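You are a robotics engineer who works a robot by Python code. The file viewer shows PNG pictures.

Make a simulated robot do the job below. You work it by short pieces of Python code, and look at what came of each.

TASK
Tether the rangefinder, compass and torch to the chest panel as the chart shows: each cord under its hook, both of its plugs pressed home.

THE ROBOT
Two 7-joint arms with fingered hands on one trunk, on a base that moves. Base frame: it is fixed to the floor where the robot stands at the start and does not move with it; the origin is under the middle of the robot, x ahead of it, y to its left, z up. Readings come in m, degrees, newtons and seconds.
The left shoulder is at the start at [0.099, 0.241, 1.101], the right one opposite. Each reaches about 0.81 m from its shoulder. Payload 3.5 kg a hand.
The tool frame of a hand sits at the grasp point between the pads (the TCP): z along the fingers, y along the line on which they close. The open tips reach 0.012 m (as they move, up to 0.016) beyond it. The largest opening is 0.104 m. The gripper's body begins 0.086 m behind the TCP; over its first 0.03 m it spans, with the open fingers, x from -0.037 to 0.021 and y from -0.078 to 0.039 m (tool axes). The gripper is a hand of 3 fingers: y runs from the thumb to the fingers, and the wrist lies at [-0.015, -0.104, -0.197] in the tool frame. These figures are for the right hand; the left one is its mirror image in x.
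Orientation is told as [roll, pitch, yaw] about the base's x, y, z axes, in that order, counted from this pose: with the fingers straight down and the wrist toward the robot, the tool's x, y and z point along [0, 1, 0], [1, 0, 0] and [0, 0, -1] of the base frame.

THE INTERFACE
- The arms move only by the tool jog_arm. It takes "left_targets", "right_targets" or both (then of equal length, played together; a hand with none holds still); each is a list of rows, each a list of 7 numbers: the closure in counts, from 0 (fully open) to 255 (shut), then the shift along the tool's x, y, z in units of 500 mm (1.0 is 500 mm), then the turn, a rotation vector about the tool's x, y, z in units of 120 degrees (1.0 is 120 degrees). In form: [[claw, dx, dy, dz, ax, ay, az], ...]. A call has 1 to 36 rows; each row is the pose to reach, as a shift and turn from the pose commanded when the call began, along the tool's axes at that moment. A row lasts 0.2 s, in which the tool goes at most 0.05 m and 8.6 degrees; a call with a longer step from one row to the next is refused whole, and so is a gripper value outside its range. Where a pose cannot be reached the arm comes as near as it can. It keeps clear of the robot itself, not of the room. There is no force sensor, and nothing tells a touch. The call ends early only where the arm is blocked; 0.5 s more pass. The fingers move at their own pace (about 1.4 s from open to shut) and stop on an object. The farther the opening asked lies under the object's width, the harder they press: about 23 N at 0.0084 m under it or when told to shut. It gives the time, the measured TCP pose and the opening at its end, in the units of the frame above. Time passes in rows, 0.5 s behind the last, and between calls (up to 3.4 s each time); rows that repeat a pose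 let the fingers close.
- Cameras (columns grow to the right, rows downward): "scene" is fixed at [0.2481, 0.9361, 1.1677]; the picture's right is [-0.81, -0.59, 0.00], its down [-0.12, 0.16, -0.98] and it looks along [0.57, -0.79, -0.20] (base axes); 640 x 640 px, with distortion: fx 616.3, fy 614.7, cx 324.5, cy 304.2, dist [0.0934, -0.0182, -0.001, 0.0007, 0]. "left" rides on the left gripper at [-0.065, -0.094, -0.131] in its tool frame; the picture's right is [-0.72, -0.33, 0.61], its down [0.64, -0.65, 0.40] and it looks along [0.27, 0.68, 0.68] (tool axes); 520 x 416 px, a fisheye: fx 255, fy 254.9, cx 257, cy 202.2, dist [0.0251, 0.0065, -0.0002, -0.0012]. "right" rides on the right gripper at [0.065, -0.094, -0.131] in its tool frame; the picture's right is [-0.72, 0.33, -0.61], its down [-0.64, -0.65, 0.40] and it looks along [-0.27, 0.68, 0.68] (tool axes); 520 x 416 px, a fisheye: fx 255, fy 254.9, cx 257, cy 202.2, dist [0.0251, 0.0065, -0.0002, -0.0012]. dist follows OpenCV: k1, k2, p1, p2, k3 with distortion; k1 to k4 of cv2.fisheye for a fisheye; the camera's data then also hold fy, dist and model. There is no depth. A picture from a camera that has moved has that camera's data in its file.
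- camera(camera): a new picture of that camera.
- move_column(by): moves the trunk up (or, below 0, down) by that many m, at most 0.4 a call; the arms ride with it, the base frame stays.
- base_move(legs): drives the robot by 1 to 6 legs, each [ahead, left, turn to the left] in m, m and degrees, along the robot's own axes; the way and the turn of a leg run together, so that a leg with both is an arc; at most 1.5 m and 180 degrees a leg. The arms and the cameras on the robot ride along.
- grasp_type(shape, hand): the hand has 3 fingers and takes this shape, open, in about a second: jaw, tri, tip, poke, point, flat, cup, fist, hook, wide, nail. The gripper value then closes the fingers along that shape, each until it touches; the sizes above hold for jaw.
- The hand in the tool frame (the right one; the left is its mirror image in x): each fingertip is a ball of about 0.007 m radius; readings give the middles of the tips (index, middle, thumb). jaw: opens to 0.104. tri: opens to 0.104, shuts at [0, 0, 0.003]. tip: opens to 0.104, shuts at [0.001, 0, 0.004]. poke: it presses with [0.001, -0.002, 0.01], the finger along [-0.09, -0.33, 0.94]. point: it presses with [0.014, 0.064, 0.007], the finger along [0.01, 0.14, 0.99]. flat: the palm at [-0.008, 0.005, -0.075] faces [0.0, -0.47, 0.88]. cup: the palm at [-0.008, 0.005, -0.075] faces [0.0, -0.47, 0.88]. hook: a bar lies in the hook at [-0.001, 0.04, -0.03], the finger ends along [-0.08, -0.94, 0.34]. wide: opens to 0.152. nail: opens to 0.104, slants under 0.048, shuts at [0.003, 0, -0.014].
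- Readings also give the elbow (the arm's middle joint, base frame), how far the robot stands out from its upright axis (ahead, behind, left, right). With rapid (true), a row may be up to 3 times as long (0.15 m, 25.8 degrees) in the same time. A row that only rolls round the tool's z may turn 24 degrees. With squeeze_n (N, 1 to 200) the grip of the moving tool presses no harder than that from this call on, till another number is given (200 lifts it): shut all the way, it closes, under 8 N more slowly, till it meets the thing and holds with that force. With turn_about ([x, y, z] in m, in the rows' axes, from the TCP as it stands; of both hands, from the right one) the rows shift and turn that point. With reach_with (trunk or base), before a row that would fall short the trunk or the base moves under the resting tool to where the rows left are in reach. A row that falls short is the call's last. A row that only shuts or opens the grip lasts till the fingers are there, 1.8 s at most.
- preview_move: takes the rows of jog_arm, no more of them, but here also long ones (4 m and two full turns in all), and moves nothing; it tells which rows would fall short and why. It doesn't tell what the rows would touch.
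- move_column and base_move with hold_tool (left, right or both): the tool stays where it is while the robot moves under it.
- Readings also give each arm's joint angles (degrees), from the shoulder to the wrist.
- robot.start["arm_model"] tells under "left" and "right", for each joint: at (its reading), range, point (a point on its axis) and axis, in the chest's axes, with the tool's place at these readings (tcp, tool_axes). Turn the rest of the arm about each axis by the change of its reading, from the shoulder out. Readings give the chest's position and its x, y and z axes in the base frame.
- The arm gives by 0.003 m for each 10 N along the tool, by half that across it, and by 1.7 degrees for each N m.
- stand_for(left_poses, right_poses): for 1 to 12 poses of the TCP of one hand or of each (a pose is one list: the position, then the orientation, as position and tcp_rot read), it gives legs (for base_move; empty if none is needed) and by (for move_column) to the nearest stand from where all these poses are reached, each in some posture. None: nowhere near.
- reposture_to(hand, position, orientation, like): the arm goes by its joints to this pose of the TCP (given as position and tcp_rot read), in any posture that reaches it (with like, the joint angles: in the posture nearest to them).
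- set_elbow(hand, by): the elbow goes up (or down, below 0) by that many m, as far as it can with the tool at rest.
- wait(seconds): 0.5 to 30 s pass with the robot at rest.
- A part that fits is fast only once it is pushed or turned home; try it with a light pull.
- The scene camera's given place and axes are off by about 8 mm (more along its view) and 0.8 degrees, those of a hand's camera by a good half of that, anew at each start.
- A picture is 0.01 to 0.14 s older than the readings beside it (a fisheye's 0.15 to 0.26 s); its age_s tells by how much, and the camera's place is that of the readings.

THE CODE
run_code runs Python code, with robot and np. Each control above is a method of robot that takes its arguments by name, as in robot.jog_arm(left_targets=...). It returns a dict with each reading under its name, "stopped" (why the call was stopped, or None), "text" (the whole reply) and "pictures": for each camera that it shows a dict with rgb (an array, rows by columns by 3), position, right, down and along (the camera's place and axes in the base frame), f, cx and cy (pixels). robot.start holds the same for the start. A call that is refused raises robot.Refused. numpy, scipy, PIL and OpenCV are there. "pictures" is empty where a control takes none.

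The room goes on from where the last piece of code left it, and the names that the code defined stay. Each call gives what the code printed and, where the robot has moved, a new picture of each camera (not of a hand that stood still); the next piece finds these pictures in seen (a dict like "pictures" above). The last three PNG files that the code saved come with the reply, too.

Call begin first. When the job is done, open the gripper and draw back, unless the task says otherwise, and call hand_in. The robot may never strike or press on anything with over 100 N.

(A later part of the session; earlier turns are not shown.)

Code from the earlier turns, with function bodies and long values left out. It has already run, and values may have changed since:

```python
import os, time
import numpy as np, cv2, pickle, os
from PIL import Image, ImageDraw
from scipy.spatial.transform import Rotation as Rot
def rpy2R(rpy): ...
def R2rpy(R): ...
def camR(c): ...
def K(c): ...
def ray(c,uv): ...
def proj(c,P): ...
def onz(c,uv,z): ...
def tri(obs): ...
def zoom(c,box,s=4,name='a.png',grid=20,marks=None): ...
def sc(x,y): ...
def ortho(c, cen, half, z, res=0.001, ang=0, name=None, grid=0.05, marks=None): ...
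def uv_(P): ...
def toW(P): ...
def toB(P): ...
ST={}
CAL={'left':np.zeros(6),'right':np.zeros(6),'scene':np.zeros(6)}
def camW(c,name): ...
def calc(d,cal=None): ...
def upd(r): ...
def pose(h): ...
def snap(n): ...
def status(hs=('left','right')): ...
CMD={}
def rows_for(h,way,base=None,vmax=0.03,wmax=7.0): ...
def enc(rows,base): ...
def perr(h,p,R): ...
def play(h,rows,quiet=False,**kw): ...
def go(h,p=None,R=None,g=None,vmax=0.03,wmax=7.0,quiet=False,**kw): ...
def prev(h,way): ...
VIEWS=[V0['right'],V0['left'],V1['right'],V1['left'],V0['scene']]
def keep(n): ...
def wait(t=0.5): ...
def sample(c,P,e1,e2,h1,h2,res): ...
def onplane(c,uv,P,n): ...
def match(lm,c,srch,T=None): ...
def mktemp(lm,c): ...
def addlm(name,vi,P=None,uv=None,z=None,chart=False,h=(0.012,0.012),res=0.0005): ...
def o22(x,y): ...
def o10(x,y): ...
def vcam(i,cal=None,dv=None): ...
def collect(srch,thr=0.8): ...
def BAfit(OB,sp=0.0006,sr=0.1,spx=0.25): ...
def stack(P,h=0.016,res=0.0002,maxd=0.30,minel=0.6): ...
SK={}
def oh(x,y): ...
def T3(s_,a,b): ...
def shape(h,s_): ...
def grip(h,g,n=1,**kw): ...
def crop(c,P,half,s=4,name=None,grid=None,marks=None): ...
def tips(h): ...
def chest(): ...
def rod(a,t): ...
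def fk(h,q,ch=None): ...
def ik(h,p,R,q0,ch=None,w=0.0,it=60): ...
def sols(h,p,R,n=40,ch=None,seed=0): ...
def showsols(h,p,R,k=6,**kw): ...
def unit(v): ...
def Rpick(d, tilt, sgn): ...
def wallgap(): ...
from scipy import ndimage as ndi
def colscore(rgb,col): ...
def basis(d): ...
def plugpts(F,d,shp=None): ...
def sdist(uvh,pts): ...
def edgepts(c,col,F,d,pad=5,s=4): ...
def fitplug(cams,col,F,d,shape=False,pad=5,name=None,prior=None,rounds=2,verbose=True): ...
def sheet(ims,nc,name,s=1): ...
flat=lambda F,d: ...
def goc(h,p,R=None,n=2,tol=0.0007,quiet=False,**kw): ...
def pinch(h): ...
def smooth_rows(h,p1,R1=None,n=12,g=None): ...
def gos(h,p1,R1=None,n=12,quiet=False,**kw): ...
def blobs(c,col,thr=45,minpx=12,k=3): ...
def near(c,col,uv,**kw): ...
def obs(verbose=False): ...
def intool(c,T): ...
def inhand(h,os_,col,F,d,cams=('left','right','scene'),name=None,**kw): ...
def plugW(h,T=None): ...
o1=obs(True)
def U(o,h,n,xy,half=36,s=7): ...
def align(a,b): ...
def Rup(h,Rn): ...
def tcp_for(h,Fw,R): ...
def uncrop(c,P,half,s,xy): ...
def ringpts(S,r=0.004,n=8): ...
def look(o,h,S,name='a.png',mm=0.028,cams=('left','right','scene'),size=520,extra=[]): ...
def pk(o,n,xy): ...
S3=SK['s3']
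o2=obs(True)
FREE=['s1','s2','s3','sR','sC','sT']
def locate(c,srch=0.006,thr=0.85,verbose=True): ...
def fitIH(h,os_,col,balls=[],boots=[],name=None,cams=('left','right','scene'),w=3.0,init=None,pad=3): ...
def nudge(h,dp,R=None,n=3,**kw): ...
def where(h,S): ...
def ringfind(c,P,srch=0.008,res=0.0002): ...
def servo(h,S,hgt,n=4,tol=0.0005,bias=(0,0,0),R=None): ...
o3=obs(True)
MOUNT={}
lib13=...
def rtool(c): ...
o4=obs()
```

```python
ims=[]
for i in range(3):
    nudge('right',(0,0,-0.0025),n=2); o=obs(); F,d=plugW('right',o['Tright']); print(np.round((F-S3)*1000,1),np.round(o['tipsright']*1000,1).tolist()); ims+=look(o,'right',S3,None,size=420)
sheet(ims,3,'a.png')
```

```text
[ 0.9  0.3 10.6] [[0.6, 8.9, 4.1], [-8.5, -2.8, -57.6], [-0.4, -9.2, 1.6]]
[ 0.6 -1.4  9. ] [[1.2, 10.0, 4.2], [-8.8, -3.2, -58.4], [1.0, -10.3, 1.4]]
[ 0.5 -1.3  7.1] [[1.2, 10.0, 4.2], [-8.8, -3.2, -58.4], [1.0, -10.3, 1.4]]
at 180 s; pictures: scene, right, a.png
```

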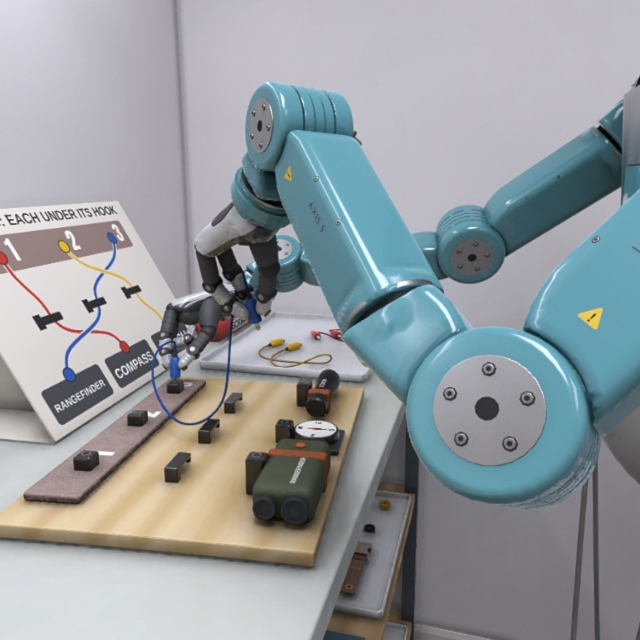

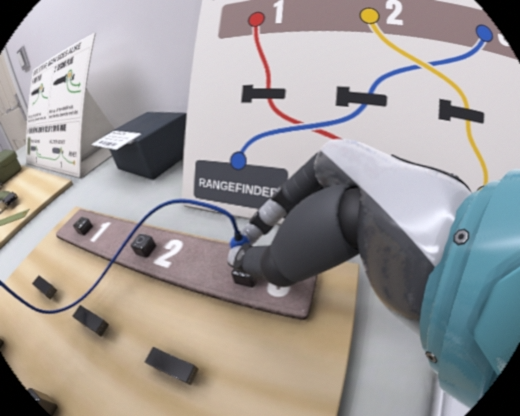

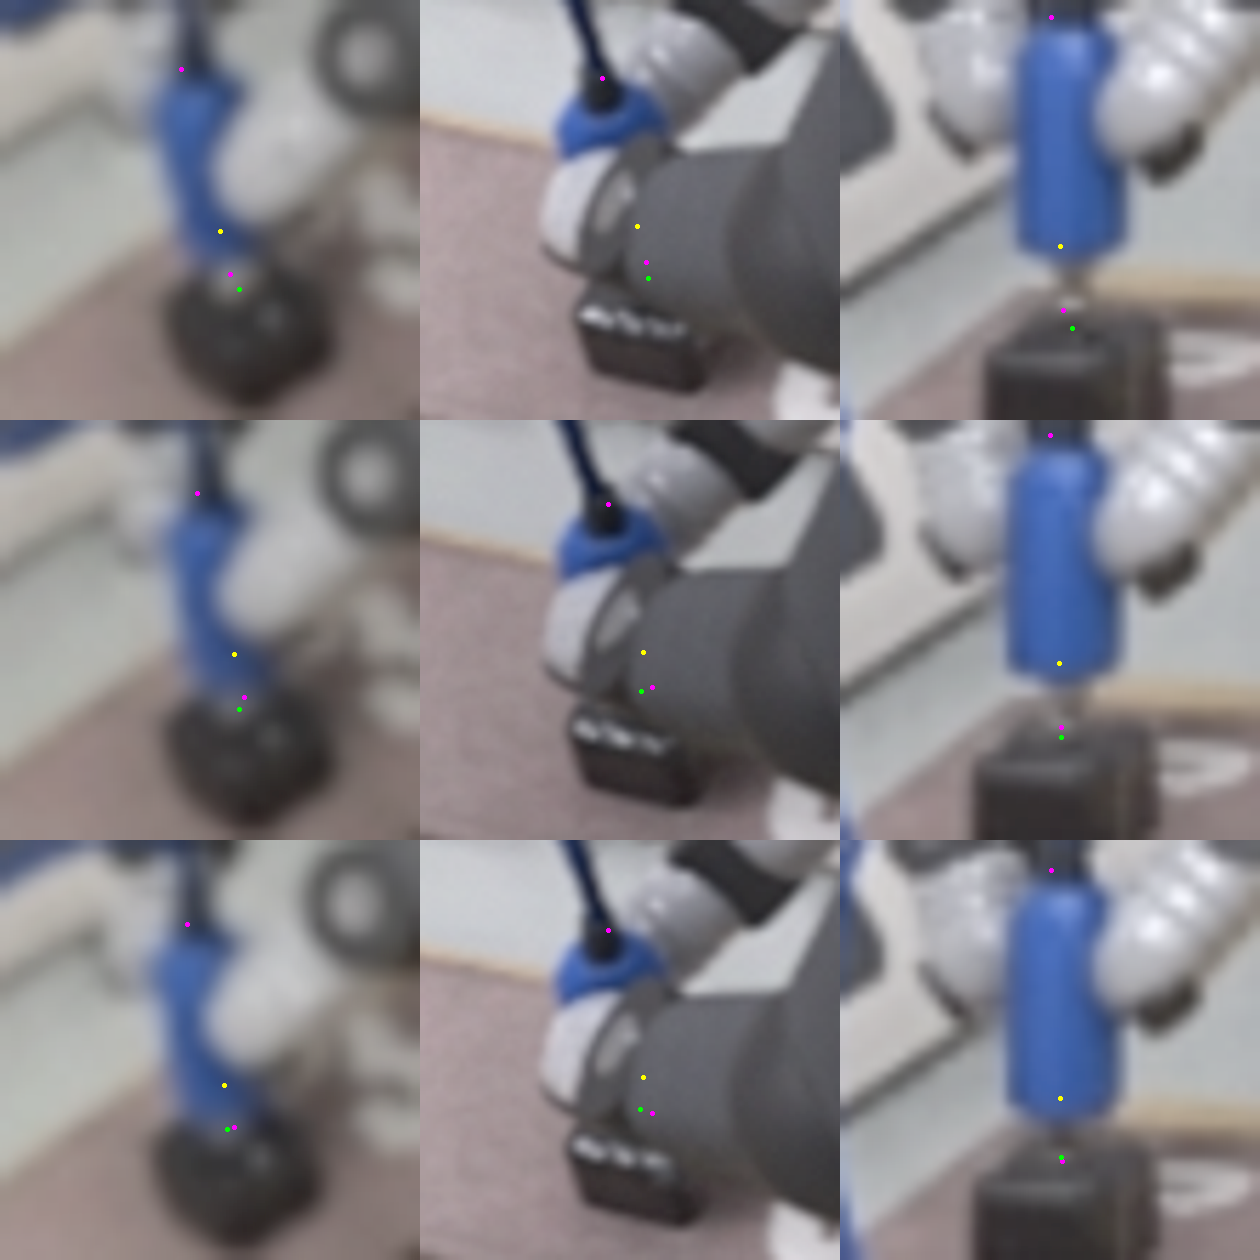

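```python
ims=[]
for i in range(3):
    nudge('right',(0,0.0003,-0.0025),n=2); o=obs(); F,d=plugW('right',o['Tright']); print(np.round((F-S3)*1000,1),np.round(o['tipsright']*1000,1).tolist()); ims+=look(o,'right',S3,None,size=420)
sheet(ims,3,'a.png')
```

```text
[ 0.7 -0.1  4.1] [[2.2, 8.7, 3.6], [-8.8, -3.2, -58.4], [1.0, -10.3, 1.4]]
[ 1.1 -0.   2.8] [[2.2, 8.7, 3.6], [-8.8, -3.2, -58.4], [2.7, -10.1, 1.3]]
[ 0.9 -0.1  0.6] [[2.2, 8.7, 3.6], [-8.8, -3.2, -58.4], [2.7, -10.1, 1.3]]
at 187 s; pictures: scene, right, a.png
```

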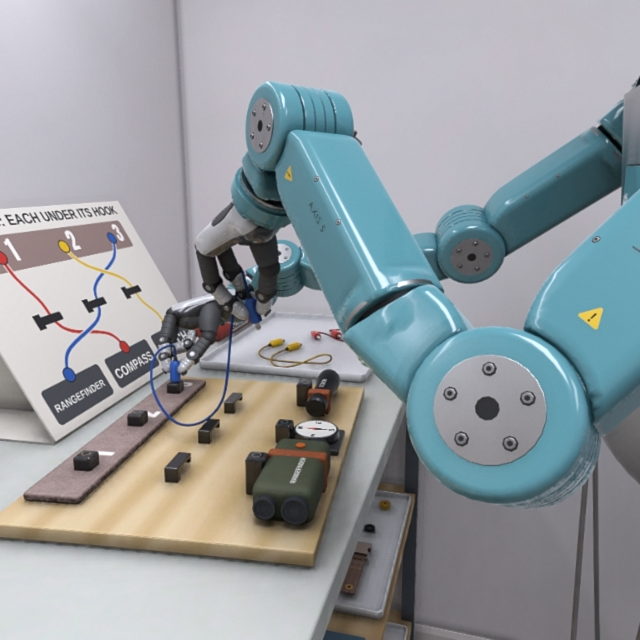

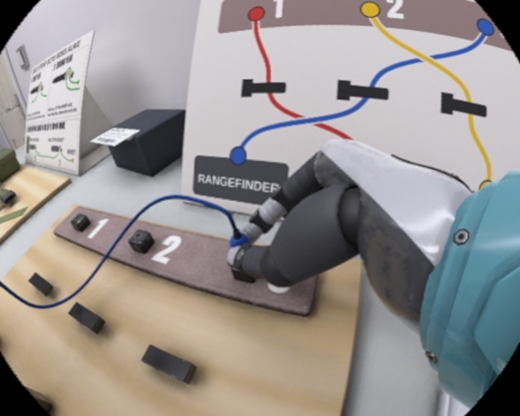

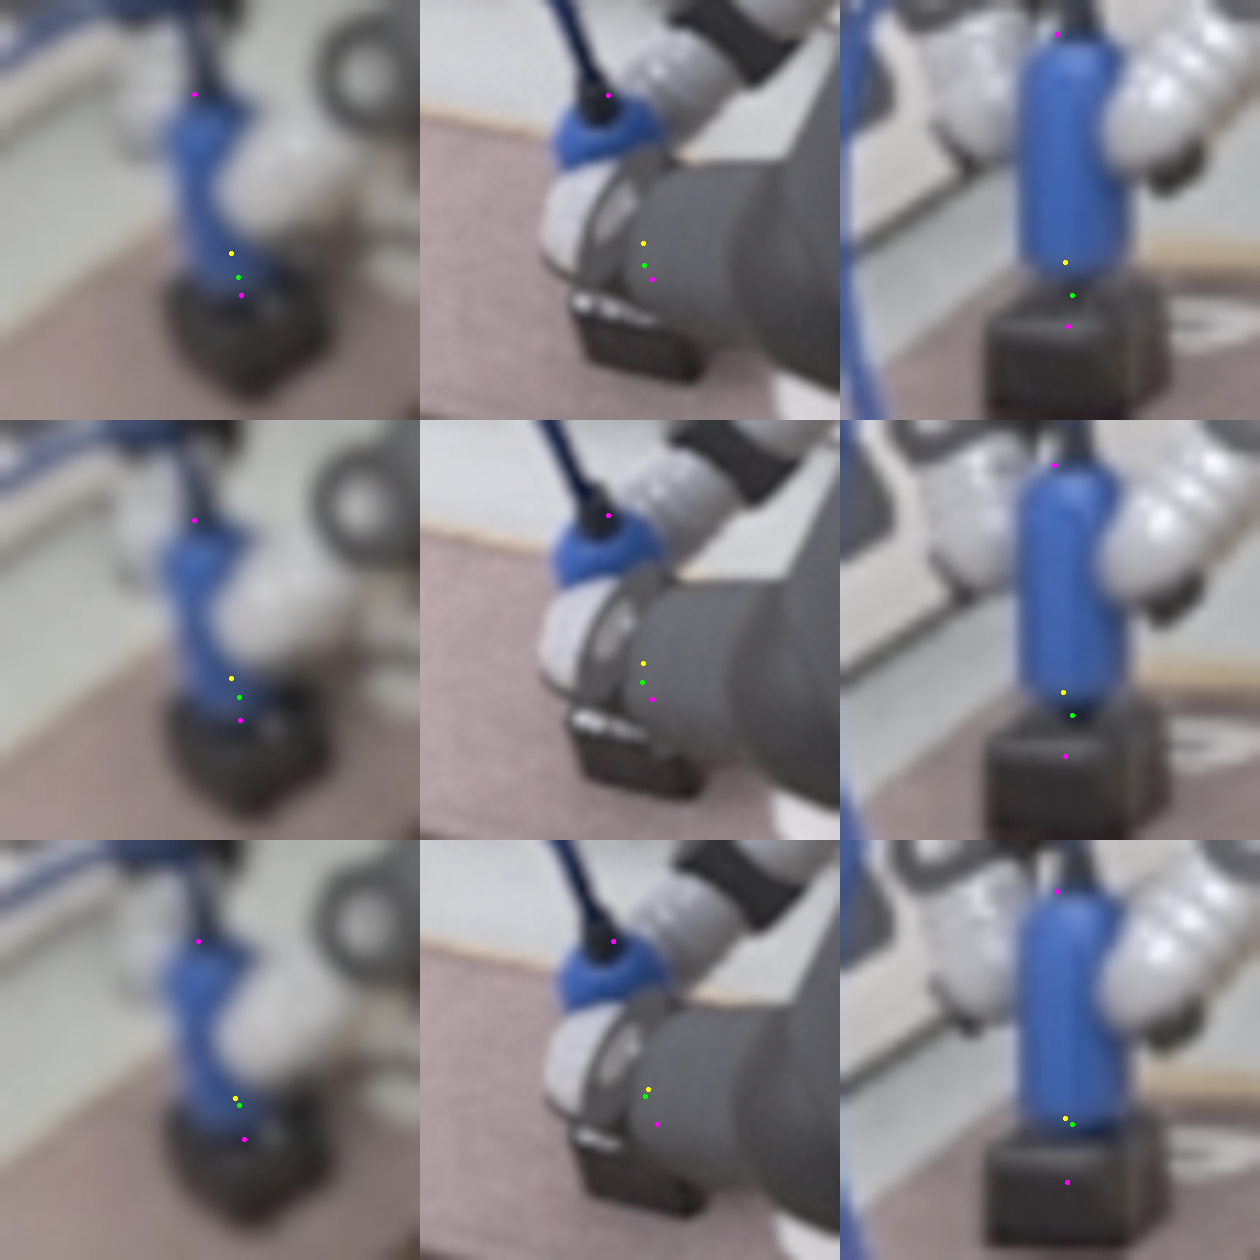

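```python
lib14=r'''
def seat(c,S,col,w=0.0025):
    v=c['position']-S; v[2]=0; v/=np.linalg.norm(v); t=np.cross([0,0,1.],v)
    zs=np.arange(-0.008,0.048,0.0002); P=S+zs[:,None,None]*np.array([0,0,1.])+np.linspace(-w,w,7)[None,:,None]*t
    uv=proj(c,P).astype(np.float32); im=cv2.remap(c['rgb'].astype(np.float32),uv[...,0],uv[...,1],cv2.INTER_CUBIC)
    s=colscore(im,col).mean(1); i0=np.argmin(abs(zs-0.016)); 
    lo=np.median(s[(zs>0.006)&(zs<0.012)]); hi=np.median(s[(zs>0.017)&(zs<0.023)])
    i=i0
    while i>0 and s[i]>0.5*lo: i-=1
    j=i0
    while j<len(zs)-1 and s[j]>0.6*hi: j+=1
    return round(zs[i]*1000,1),round(zs[j]*1000,1)
'''
open('lib.py','a').write(lib14); exec(lib14)
print(seat(o['scene'],S3,'b'))
ims=[]
for i in range(4):
    nudge('right',(0,0,-0.0015),n=2); o=obs(); F,d=plugW('right',o['Tright']); print(np.round((F-S3)*1000,1),'cmd',np.round((plugW('right',CMD['right'])[0]-S3)*1000,1),np.round(o['tipsright']*1000,1).tolist(),seat(o['scene'],S3,'b')); ims+=look(o,'right',S3,None,size=400,cams=('right','scene'))
sheet(ims,4,'a.png')
```

```text
(np.float64(-0.2), np.float64(29.2))
[ 1.   0.2 -0.3] cmd [-0.8  0.4 -3.4] [[2.2, 8.7, 3.6], [-8.8, -3.2, -58.4], [2.7, -10.1, 1.3]] (np.float64(-0.4), np.float64(29.0))
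[ 1.3  0.5 -0.4] cmd [-0.8  0.4 -4.9] [[2.2, 8.7, 3.6], [-8.8, -3.2, -58.4], [2.7, -10.1, 1.3]] (np.float64(-0.4), np.float64(29.0))
[ 1.4 -0.5 -1.6] cmd [-0.8  0.4 -6.4] [[2.2, 8.7, 3.6], [-8.8, -3.2, -58.4], [2.3, -9.1, 2.1]] (np.float64(-1.2), np.float64(28.6))
[ 1.2  0.  -2.4] cmd [-0.8  0.4 -7.9] [[2.2, 8.7, 3.6], [-8.8, -3.2, -58.4], [2.3, -9.1, 2.1]] (np.float64(-1.6), np.float64(28.0))
at 195 s; pictures: scene, a.png
```

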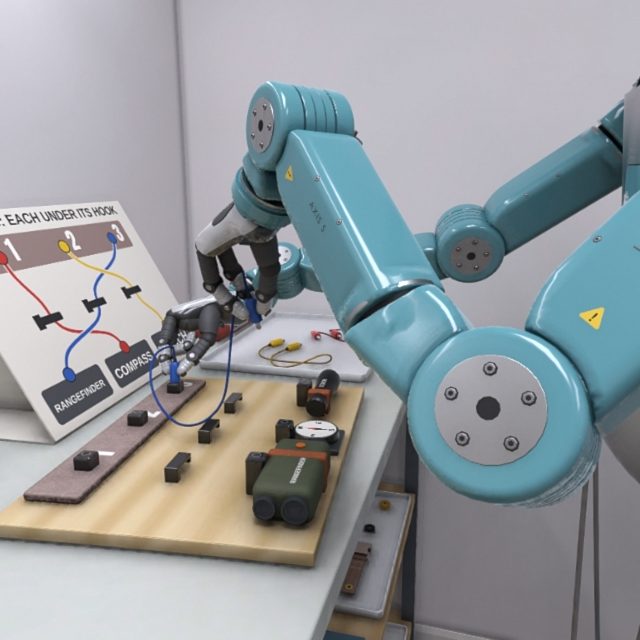

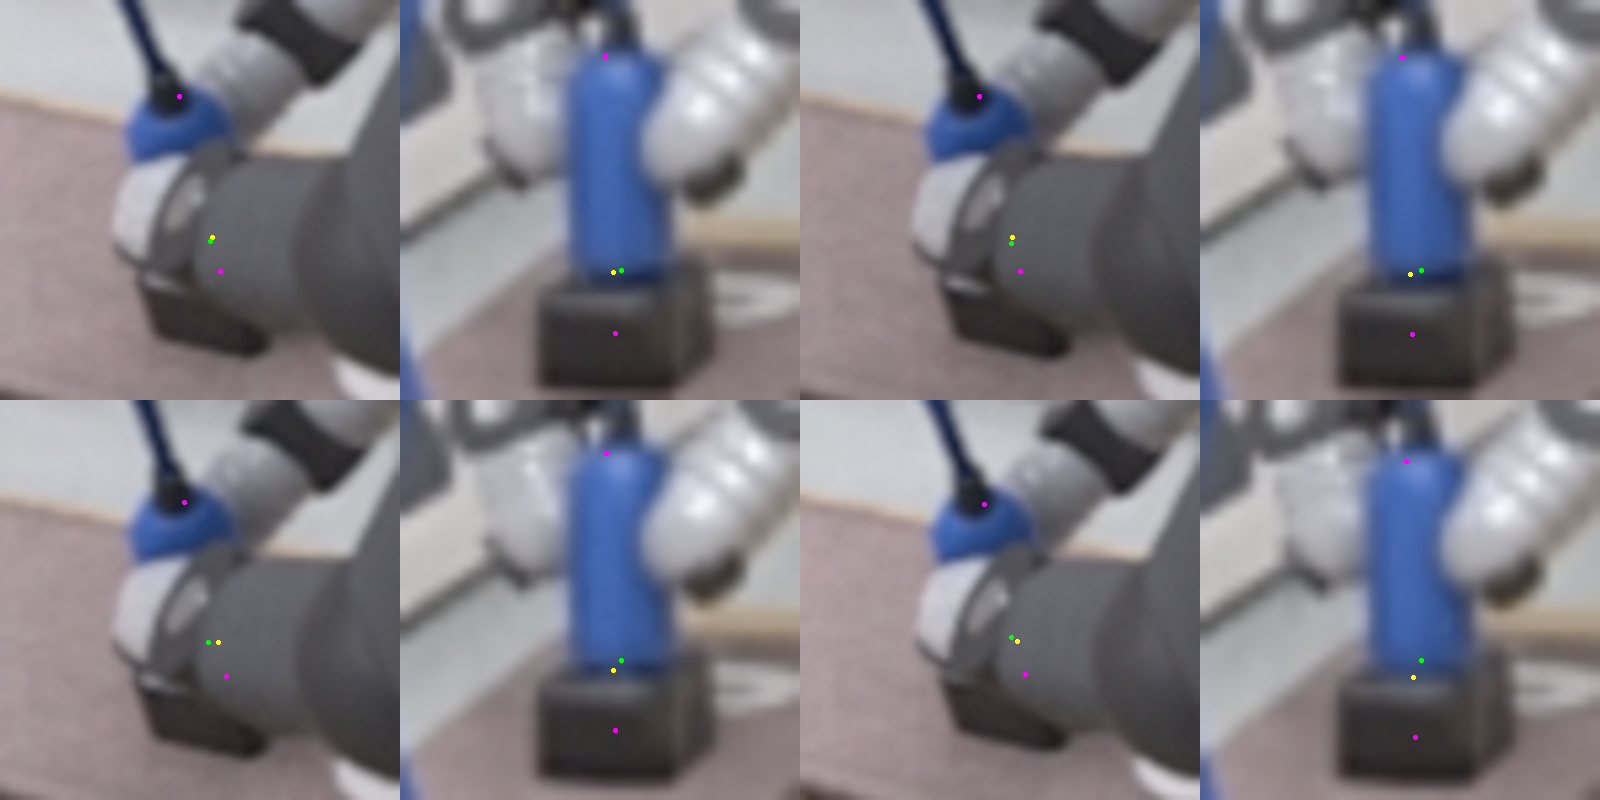

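```python
def pressrep(h,S,col):
    c=locate(snap(h),verbose=False); F,d=plugW(h,rtool(c)); cs=snap('scene')
    print(np.round((F-S)*1000,1),'cmd',np.round((plugW(h,CMD[h])[0]-S)*1000,1),np.round(np.array(ST[h+'_fingertips'])*1000,1).tolist(),[float(x) for x in seat(cs,S,col)]); return cs
for i in range(3):
    nudge('right',(0,0,-0.0012),n=2); pressrep('right',S3,'b')
o=obs(); _=look(o,'right',S3)
```

```text
[ 1.5  0.5 -2.4] cmd [-0.8  0.4 -9.1] [[0.2, 8.4, 3.7], [-8.8, -3.2, -58.4], [1.8, -10.5, 2.3]] [-1.8, 28.0]
[ 1.8  0.7 -2.9] cmd [ -0.8   0.4 -10.3] [[0.2, 8.4, 3.7], [-8.8, -3.2, -58.4], [1.8, -10.5, 2.3]] [-1.8, 28.0]
[ 1.6  0.4 -3.7] cmd [ -0.8   0.4 -11.5] [[1.3, 10.4, 4.0], [-8.8, -3.2, -58.4], [1.8, -10.5, 2.3]] [-1.8, 27.8]
at 202 s; pictures: scene, a.png
```

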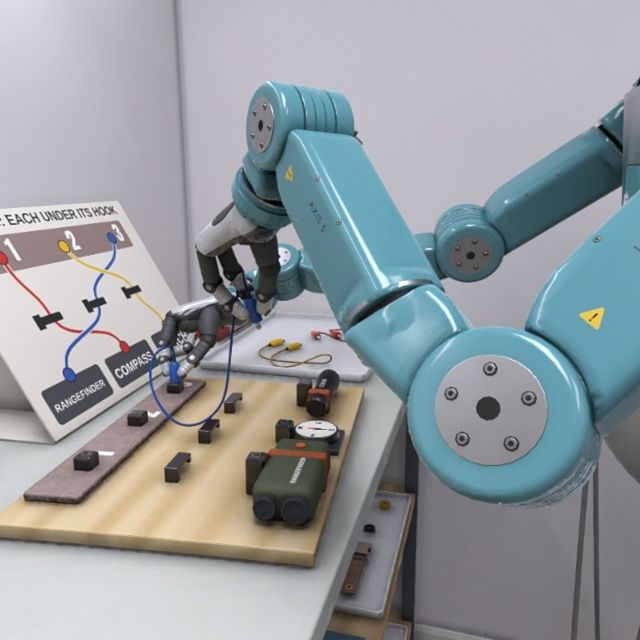

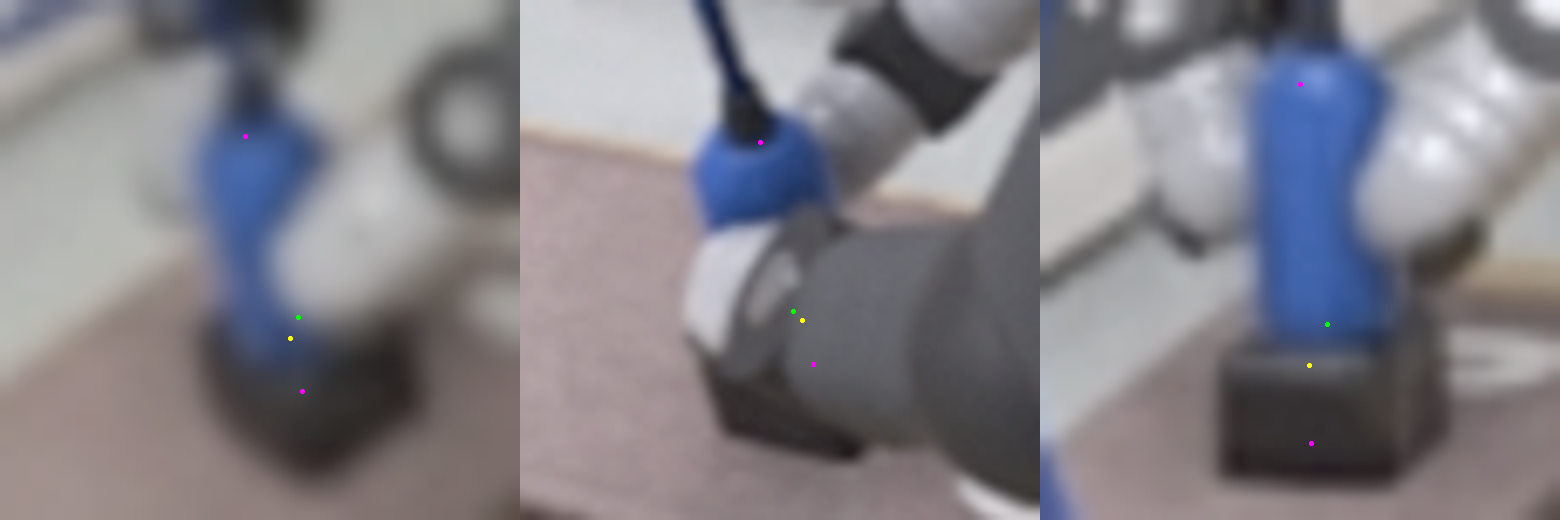

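```python
for dz in(0.004,0.003,0.002,0.0015):
    nudge('right',(0,0,dz),n=2); cs=pressrep('right',S3,'b')
```

```text
[ 1.8  0.5 -3.8] cmd [-0.8  0.4 -7.5] [[2.5, 8.7, 3.4], [-8.8, -3.2, -58.4], [1.0, -10.1, 3.0]] [-1.8, 27.8]
[ 1.3  0.5 -3. ] cmd [-0.8  0.4 -4.5] [[2.1, 10.5, 3.9], [-8.8, -3.2, -58.4], [0.5, -10.3, 2.2]] [-1.6, 27.8]
[ 1.1  0.6 -2.8] cmd [-0.8  0.4 -2.5] [[2.1, 10.5, 3.9], [-8.8, -3.2, -58.4], [0.5, -10.3, 2.2]] [-1.6, 27.8]
[ 0.9  0.6 -2.3] cmd [-0.8  0.4 -1. ] [[2.1, 10.5, 3.9], [-8.8, -3.2, -58.4], [0.5, -10.3, 2.2]] [-1.6, 27.8]
at 208 s; pictures: scene
```

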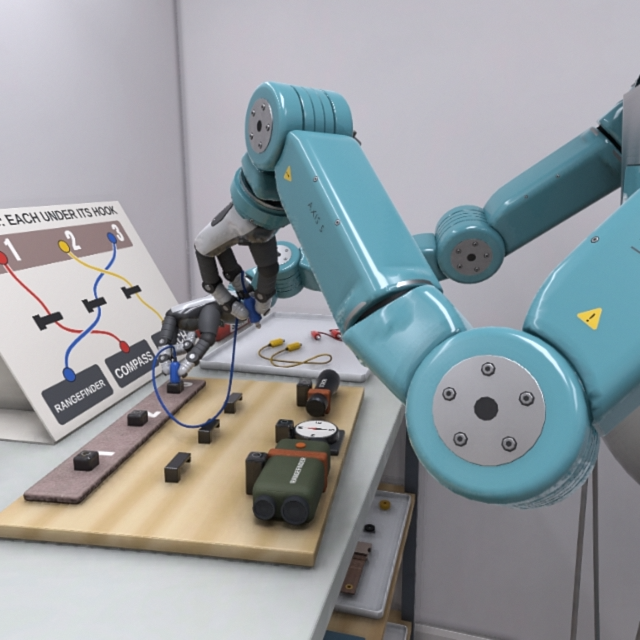

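```python
nudge('right',(0,0,-0.002),n=2)
grip('right',170,1)
p,R=CMD['right']
gos('right',p+[0,-0.04,0.04],n=6)
gos('right',(0.90,-0.04,1.0),rpy2R((25,0,10)),n=8)
o=obs(True); print(seat(o['scene'],S3,'b'))
zoom(o['scene'],(110,280,300,470),6,'a.png',None); zoom(o['right'],(0,100,300,416),3,'b.png',None)
```

```text
right g 170 gap 0.0353 tips [[1.0, 24.3, 3.8], [-9.5, -3.4, -47.7], [0.2, -25.0, 3.0]]
right at [0.9702 0.0315 0.9447] err mm [-0.5 -0.6 -1.9] deg [ 0.1  0.2 -0. ] gap 0.0353 elb [ 0.6  -0.16  1.06] q [ 51  12 -19  51  68 -53   3]
right at [ 0.9027 -0.0411  0.9986] err mm [ 2.7 -1.1 -1.4] deg [ 0.3  0.2 -0. ] gap 0.0355 elb [ 0.57 -0.24  1.08] q [ 49  30 -27  86  56 -72  23]
locate left 14 shift mm [-1.6  0.8 -0.3] deg [-0.04 -0.02 -0.08] rms 0.34
locate right 12 shift mm [ 0.9  0.5 -0.4] deg [-0.04  0.07  0.13] rms 0.79
(np.float64(-1.4), np.float64(27.6))
at 214 s; pictures: scene, right, a.png, b.png
```

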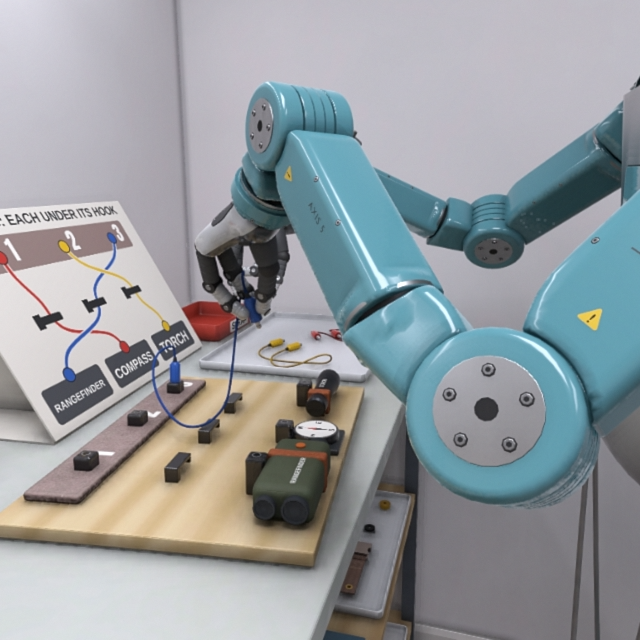

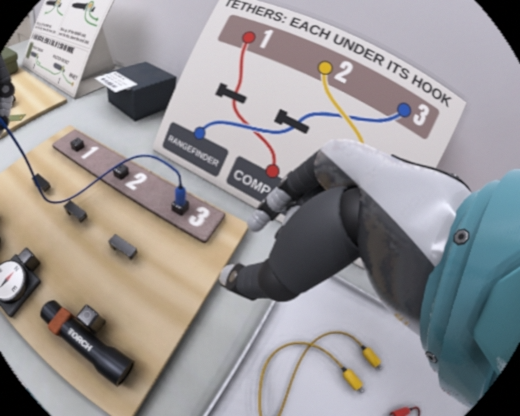

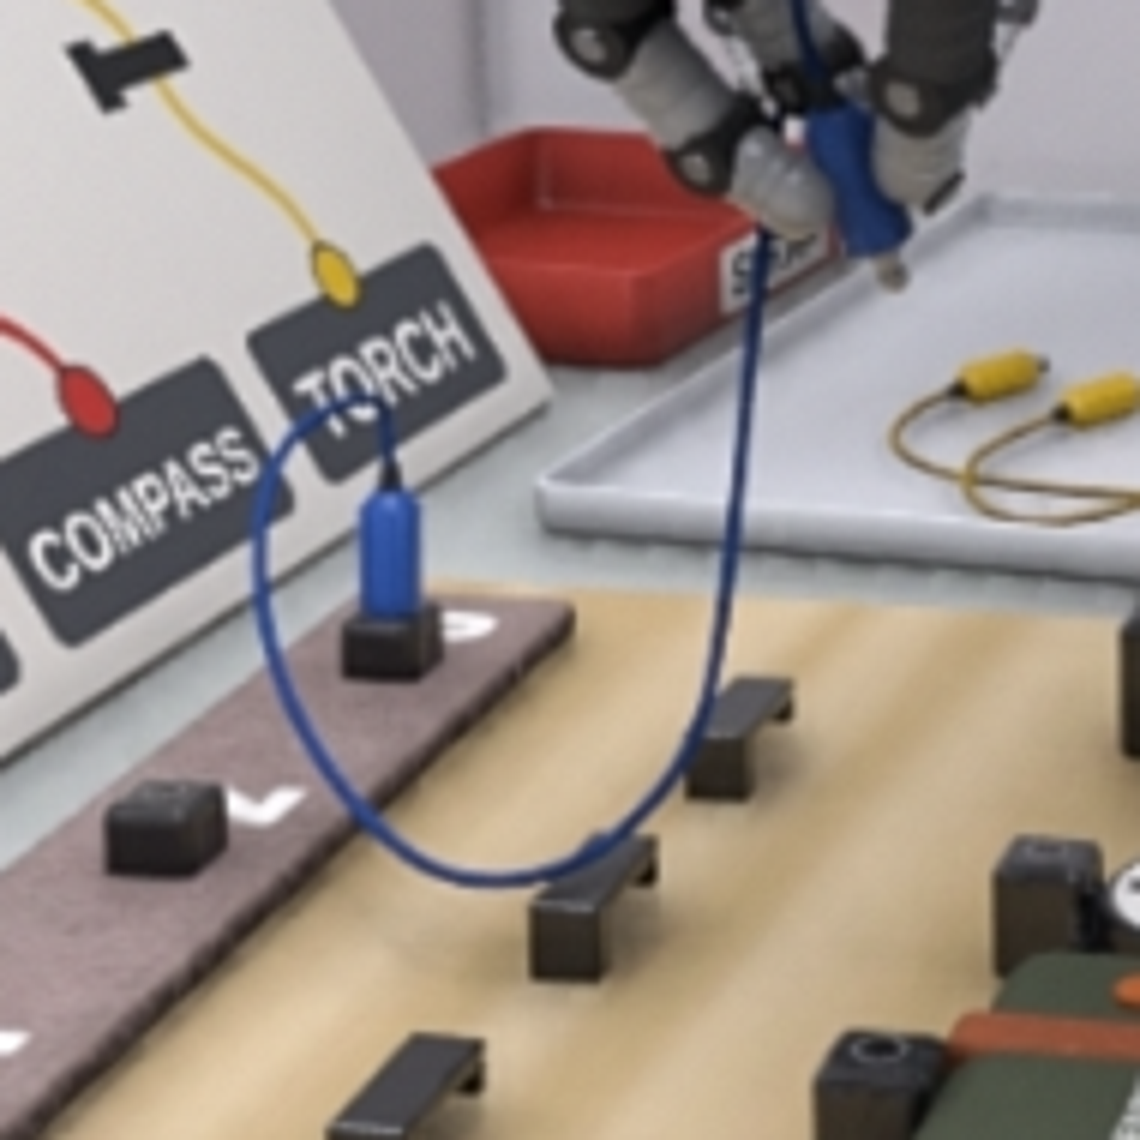

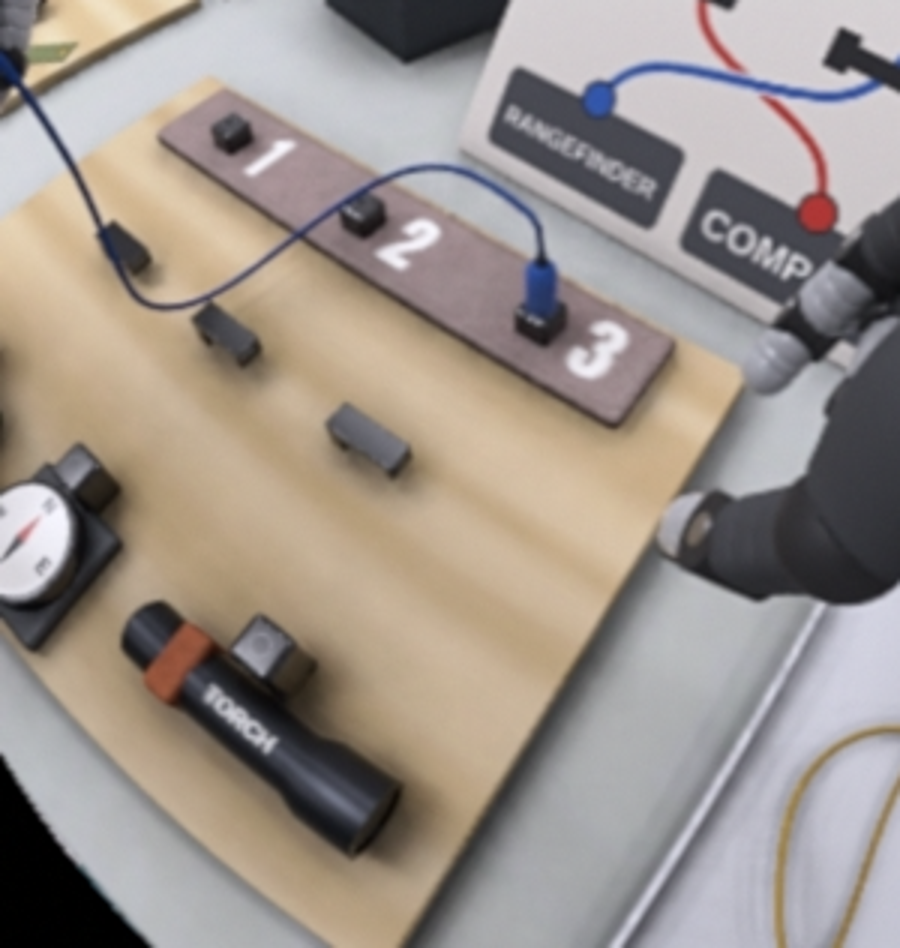

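```python
lib15=r'''
def cordmask(c,col):
    f=cv2.resize(c['rgb'].astype(np.float32),None,fx=2,fy=2,interpolation=cv2.INTER_CUBIC); r,g,b=f[...,0],f[...,1],f[...,2]; s=r+g+b+30
    if col=='b': sc_=(b-r)/s
    elif col=='r': sc_=(r-g-0.6*np.maximum(g-b,0))/s
    else: sc_=(np.minimum(r,g)-b)/s
    th=sc_-cv2.morphologyEx(sc_,cv2.MORPH_OPEN,cv2.getStructuringElement(cv2.MORPH_ELLIPSE,(17,17)))
    if col=='y':
        L=f.mean(2); dk=cv2.morphologyEx(L,cv2.MORPH_CLOSE,cv2.getStructuringElement(cv2.MORPH_ELLIPSE,(17,17)))-L
        m=(th>0.035)&(sc_>0.09)
    else: m=(th>0.04)&(sc_>(0.0 if col=='b' else 0.05))
    g_=cv2.GaussianBlur(th,(0,0),1.5); ridge=m&((g_>=np.maximum(np.roll(g_,1,0),np.roll(g_,-1,0)))|(g_>=np.maximum(np.roll(g_,1,1),np.roll(g_,-1,1))))&(g_>0.85*cv2.dilate(g_,np.ones((5,5))))
    return ridge
def cord3d(ca,cbs,col,box=((0.74,1.02),(-0.05,0.38),(0.866,1.0)),tol=0.8):
    ra=cordmask(ca,col); ij=np.argwhere(ra)[::2]; uv=(ij[:,::-1]+.5)/2-.5; D=ray(ca,uv)
    ts=np.arange(0.05,0.85,0.0007); P=ca['position']+D[:,None,:]*ts[None,:,None]
    ok=np.ones(P.shape[:2],bool)
    for k in range(3): ok&=(P[...,k]>box[k][0])&(P[...,k]<box[k][1])
    cost=np.full(P.shape[:2],99.); Q=P[ok]; cs=np.zeros(len(Q))
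    for cb in cbs:
        dt=ndi.distance_transform_edt(~cordmask(cb,col))/2; u=(proj(cb,Q)+.5)*2-.5
        cs=np.maximum(cs,ndi.map_coordinates(dt,[u[:,1],u[:,0]],order=1,cval=99))
    cost[ok]=cs; loc=(cost<tol)&(cost<=ndi.minimum_filter1d(cost,15,axis=1))
    return P[loc]
HK={}
EB=np.array([np.sin(np.radians(5.3)),-np.cos(np.radians(5.3)),0]); EC=np.array([np.cos(np.radians(5.3)),np.sin(np.radians(5.3)),0])
HK[2]=np.array([0.8724,0.1802,0.869]); HK[3]=HK[2]+0.0897*EB; HK[1]=HK[2]-0.0897*EB
def plot3(Ps,name='c.png',cols=None,extra=[]):
    S=2400; W,H=int(0.43*S),int(0.28*S); im=Image.new('RGB',(W+int(0.14*S)+10,H),(255,255,255)); d=ImageDraw.Draw(im)
    top=lambda p:((0.38-p[1])*S,(1.02-p[0])*S); side=lambda p:(W+10+(p[2]-0.86)*S,(1.02-p[0])*S)
    for v in np.arange(-0.04,0.38,0.02):
        x=top((0,v))[0]; d.line([x,0,x,H],fill=(230,230,230)); d.text((x-10,0),'%.2f'%v,fill=0)
    for u in np.arange(0.76,1.02,0.02):
        y=top((u,0))[1]; d.line([0,y,im.width,y],fill=(230,230,230)); d.text((0,y-5),'%.2f'%u,fill=0)
    for z in np.arange(0.869,1.0,0.02):
        x=side((0,0,z))[0]; d.line([x,0,x,H],fill=(200,200,200)); d.text((x-5,0),'%d'%round((z-0.869)*1000),fill=0)
    for k,c in HK.items():
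        d.polygon([top(c+a*EB+b*EC) for a,b in((-.017,-.006),(-.017,.006),(.017,.006),(.017,-.006))],outline=(0,0,0))
        d.polygon([top(c+a*EB+b*EC) for a,b in((-.017,-.006),(-.017,.006),(-.011,.006),(-.011,-.006))],fill=(90,90,90))
        d.rectangle([side(c+[0.006,0,0.011]),side(c+[-0.006,0,0.014])],outline=(0,0,0))
    for k,c in SK.items():
        x,y=top(c); d.rectangle([x-19,y-19,x+19,y+19],outline=(0,0,0))
    for P,col in zip(Ps,cols or[(0,0,255),(255,0,0),(200,160,0)]):
        for p in P:
            for f in(top,side): x,y=f(p); d.ellipse([x-1,y-1,x+1,y+1],fill=col)
    for p in extra:
        for f in(top,side): x,y=f(p); d.ellipse([x-16,y-16,x+16,y+16],outline=(0,160,0))
    im.save(name)
'''
open('lib.py','a').write(lib15); exec(lib15)
FREE.remove('s3')
t=time.time(); Pc=cord3d(o['right'],[o['scene']],'b'); print(len(Pc),time.time()-t); plot3([Pc],extra=tips('left'))
```

```text
576 0.6990110874176025
at 214 s; pictures: c.png
```

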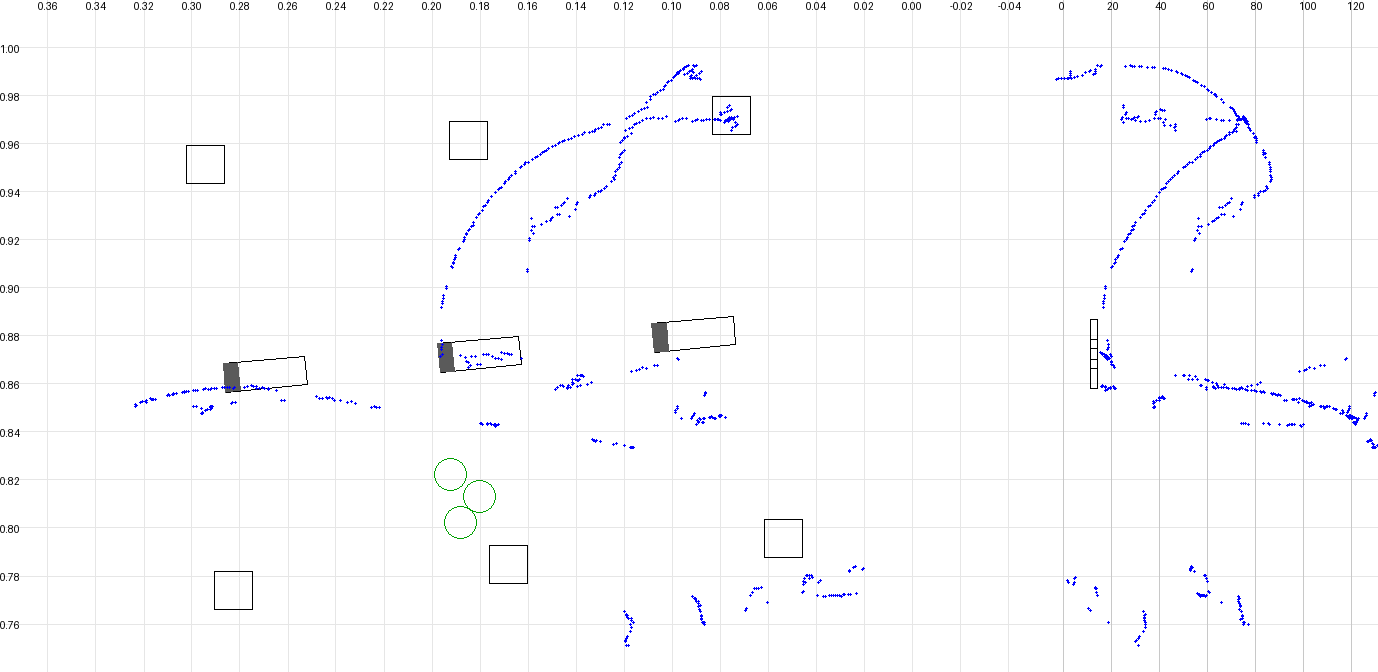

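```python
gos('right',(0.84,-0.13,1.03),rpy2R((20,0,15)),n=8)
gos('left',(0.80,0.08,1.04),n=12)
def cordlook(col='b',name='c.png',a='right',b=('scene',),box=(110,300,300,490),rbox=(0,100,300,416),lbox=(200,150,460,416)):
    o=obs(); Pc=cord3d(o[a],[o[k] for k in b],col); plot3([Pc],name,extra=list(tips('left'))+list(tips('right')))
    ims=[zoom(o['scene'],box,4,None,None).resize((700,700)),crop(o['right'],HK[2],110,3).resize((700,700)),crop(o['left'],HK[2],110,3).resize((700,700))]
    sheet(ims,3,'a.png',0.8); return o
o=cordlook()
```

```text
right at [ 0.8429 -0.1314  1.0287] err mm [ 2.9 -1.4 -1.3] deg [ 0.   0.2 -0.1] gap 0.0355 elb [ 0.52 -0.31  1.09] q [ 43  45 -19  98  67 -78  15]
left at [0.8006 0.0796 1.0383] err mm [ 0.6 -0.4 -1.7] deg [ 0.2  0.1 -0.1] gap 0.0013 elb [0.61 0.41 1.07] q [ 55  10 -50 105  32 -84  62]
at 219 s; pictures: scene, right, left, c.png, a.png
```

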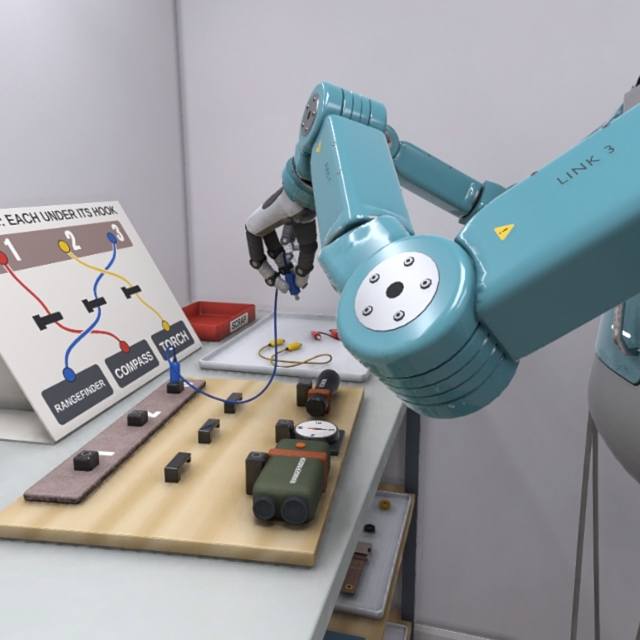

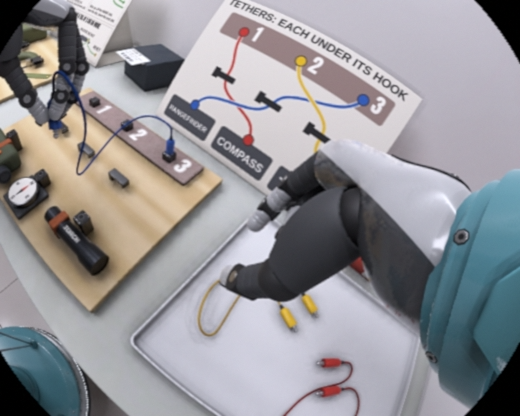

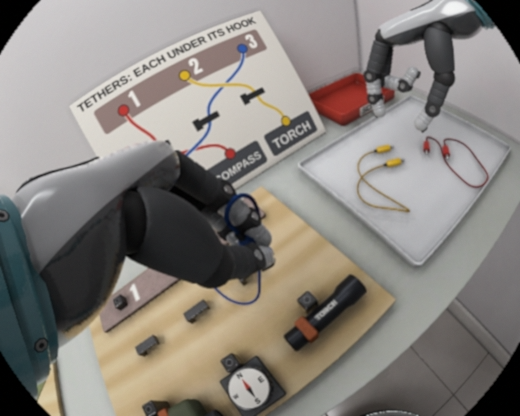

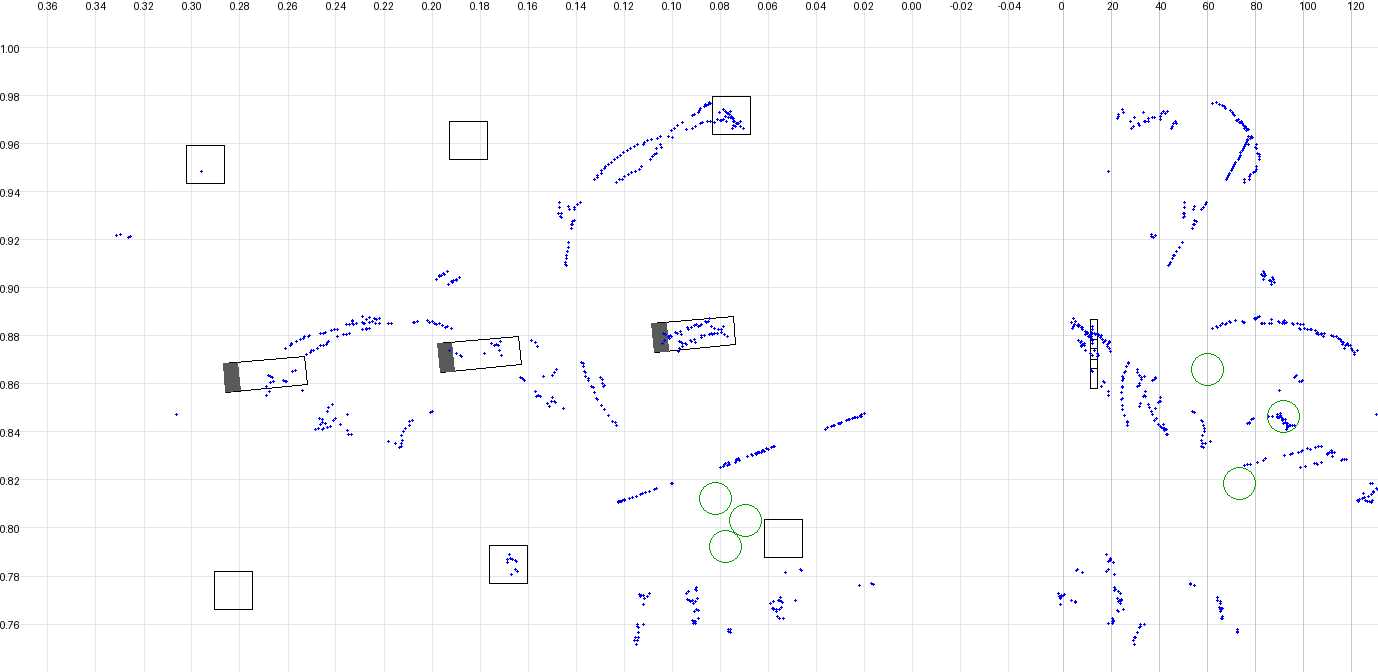

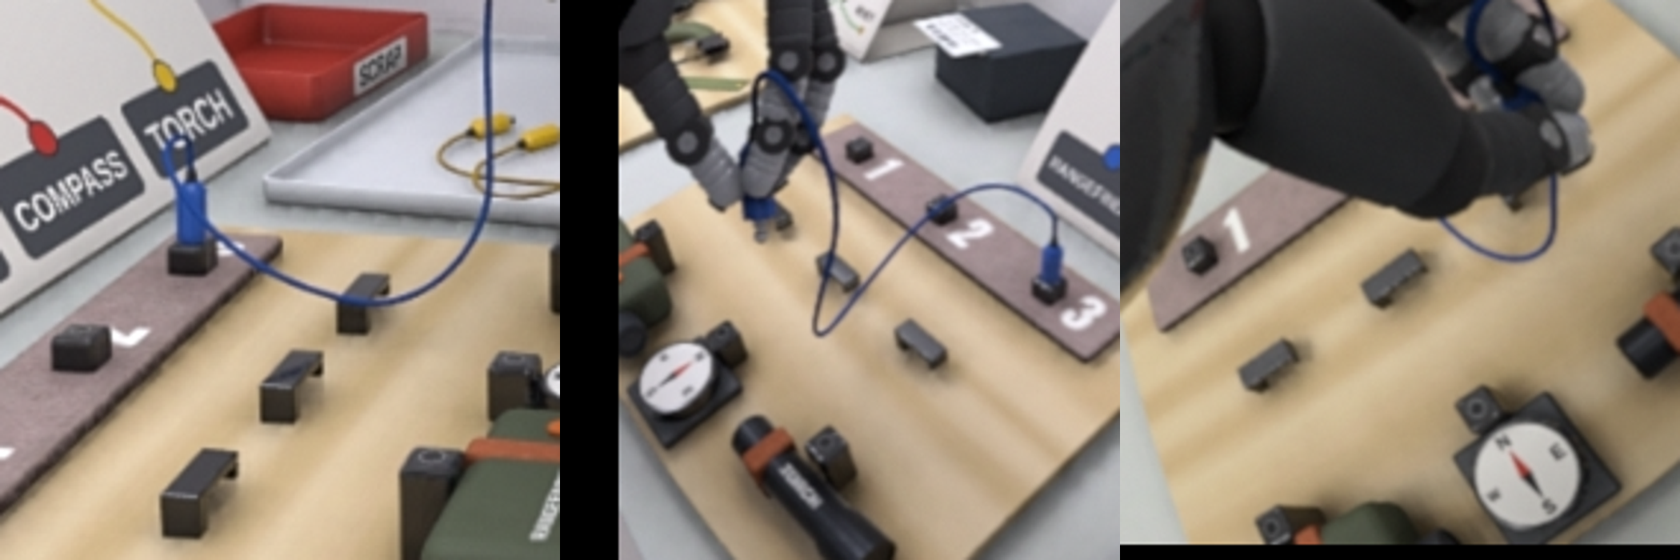

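```python
gos('left',(0.82,0.08,0.985),n=10)
def cordlook(col='b',k=2,name='c.png',a='right',b=('scene',),pl=True):
    o=obs()
    if pl: Pc=cord3d(o[a],[o[j] for j in b],col,tol=0.6); plot3([Pc],name,extra=list(tips('left'))+list(tips('right')))
    ims=[]
    for n in('scene','right','left'):
        c=o[n]; half=int(np.clip(0.085*c['f']/np.linalg.norm(c['position']-HK[k]),40,130)); ims.append(crop(c,HK[k]+[0,0,0.015],half,4).resize((620,620),Image.BICUBIC))
    sheet(ims,3,'a.png'); return o
o=cordlook()
```

```text
left at [0.821  0.0815 0.9838] err mm [ 1.   1.5 -1.2] deg [ 0.2 -0.  -0.2] gap 0.0013 elb [0.59 0.41 1.06] q [ 50  11 -51  98  30 -74  58]
at 221 s; pictures: scene, left, c.png, a.png
```

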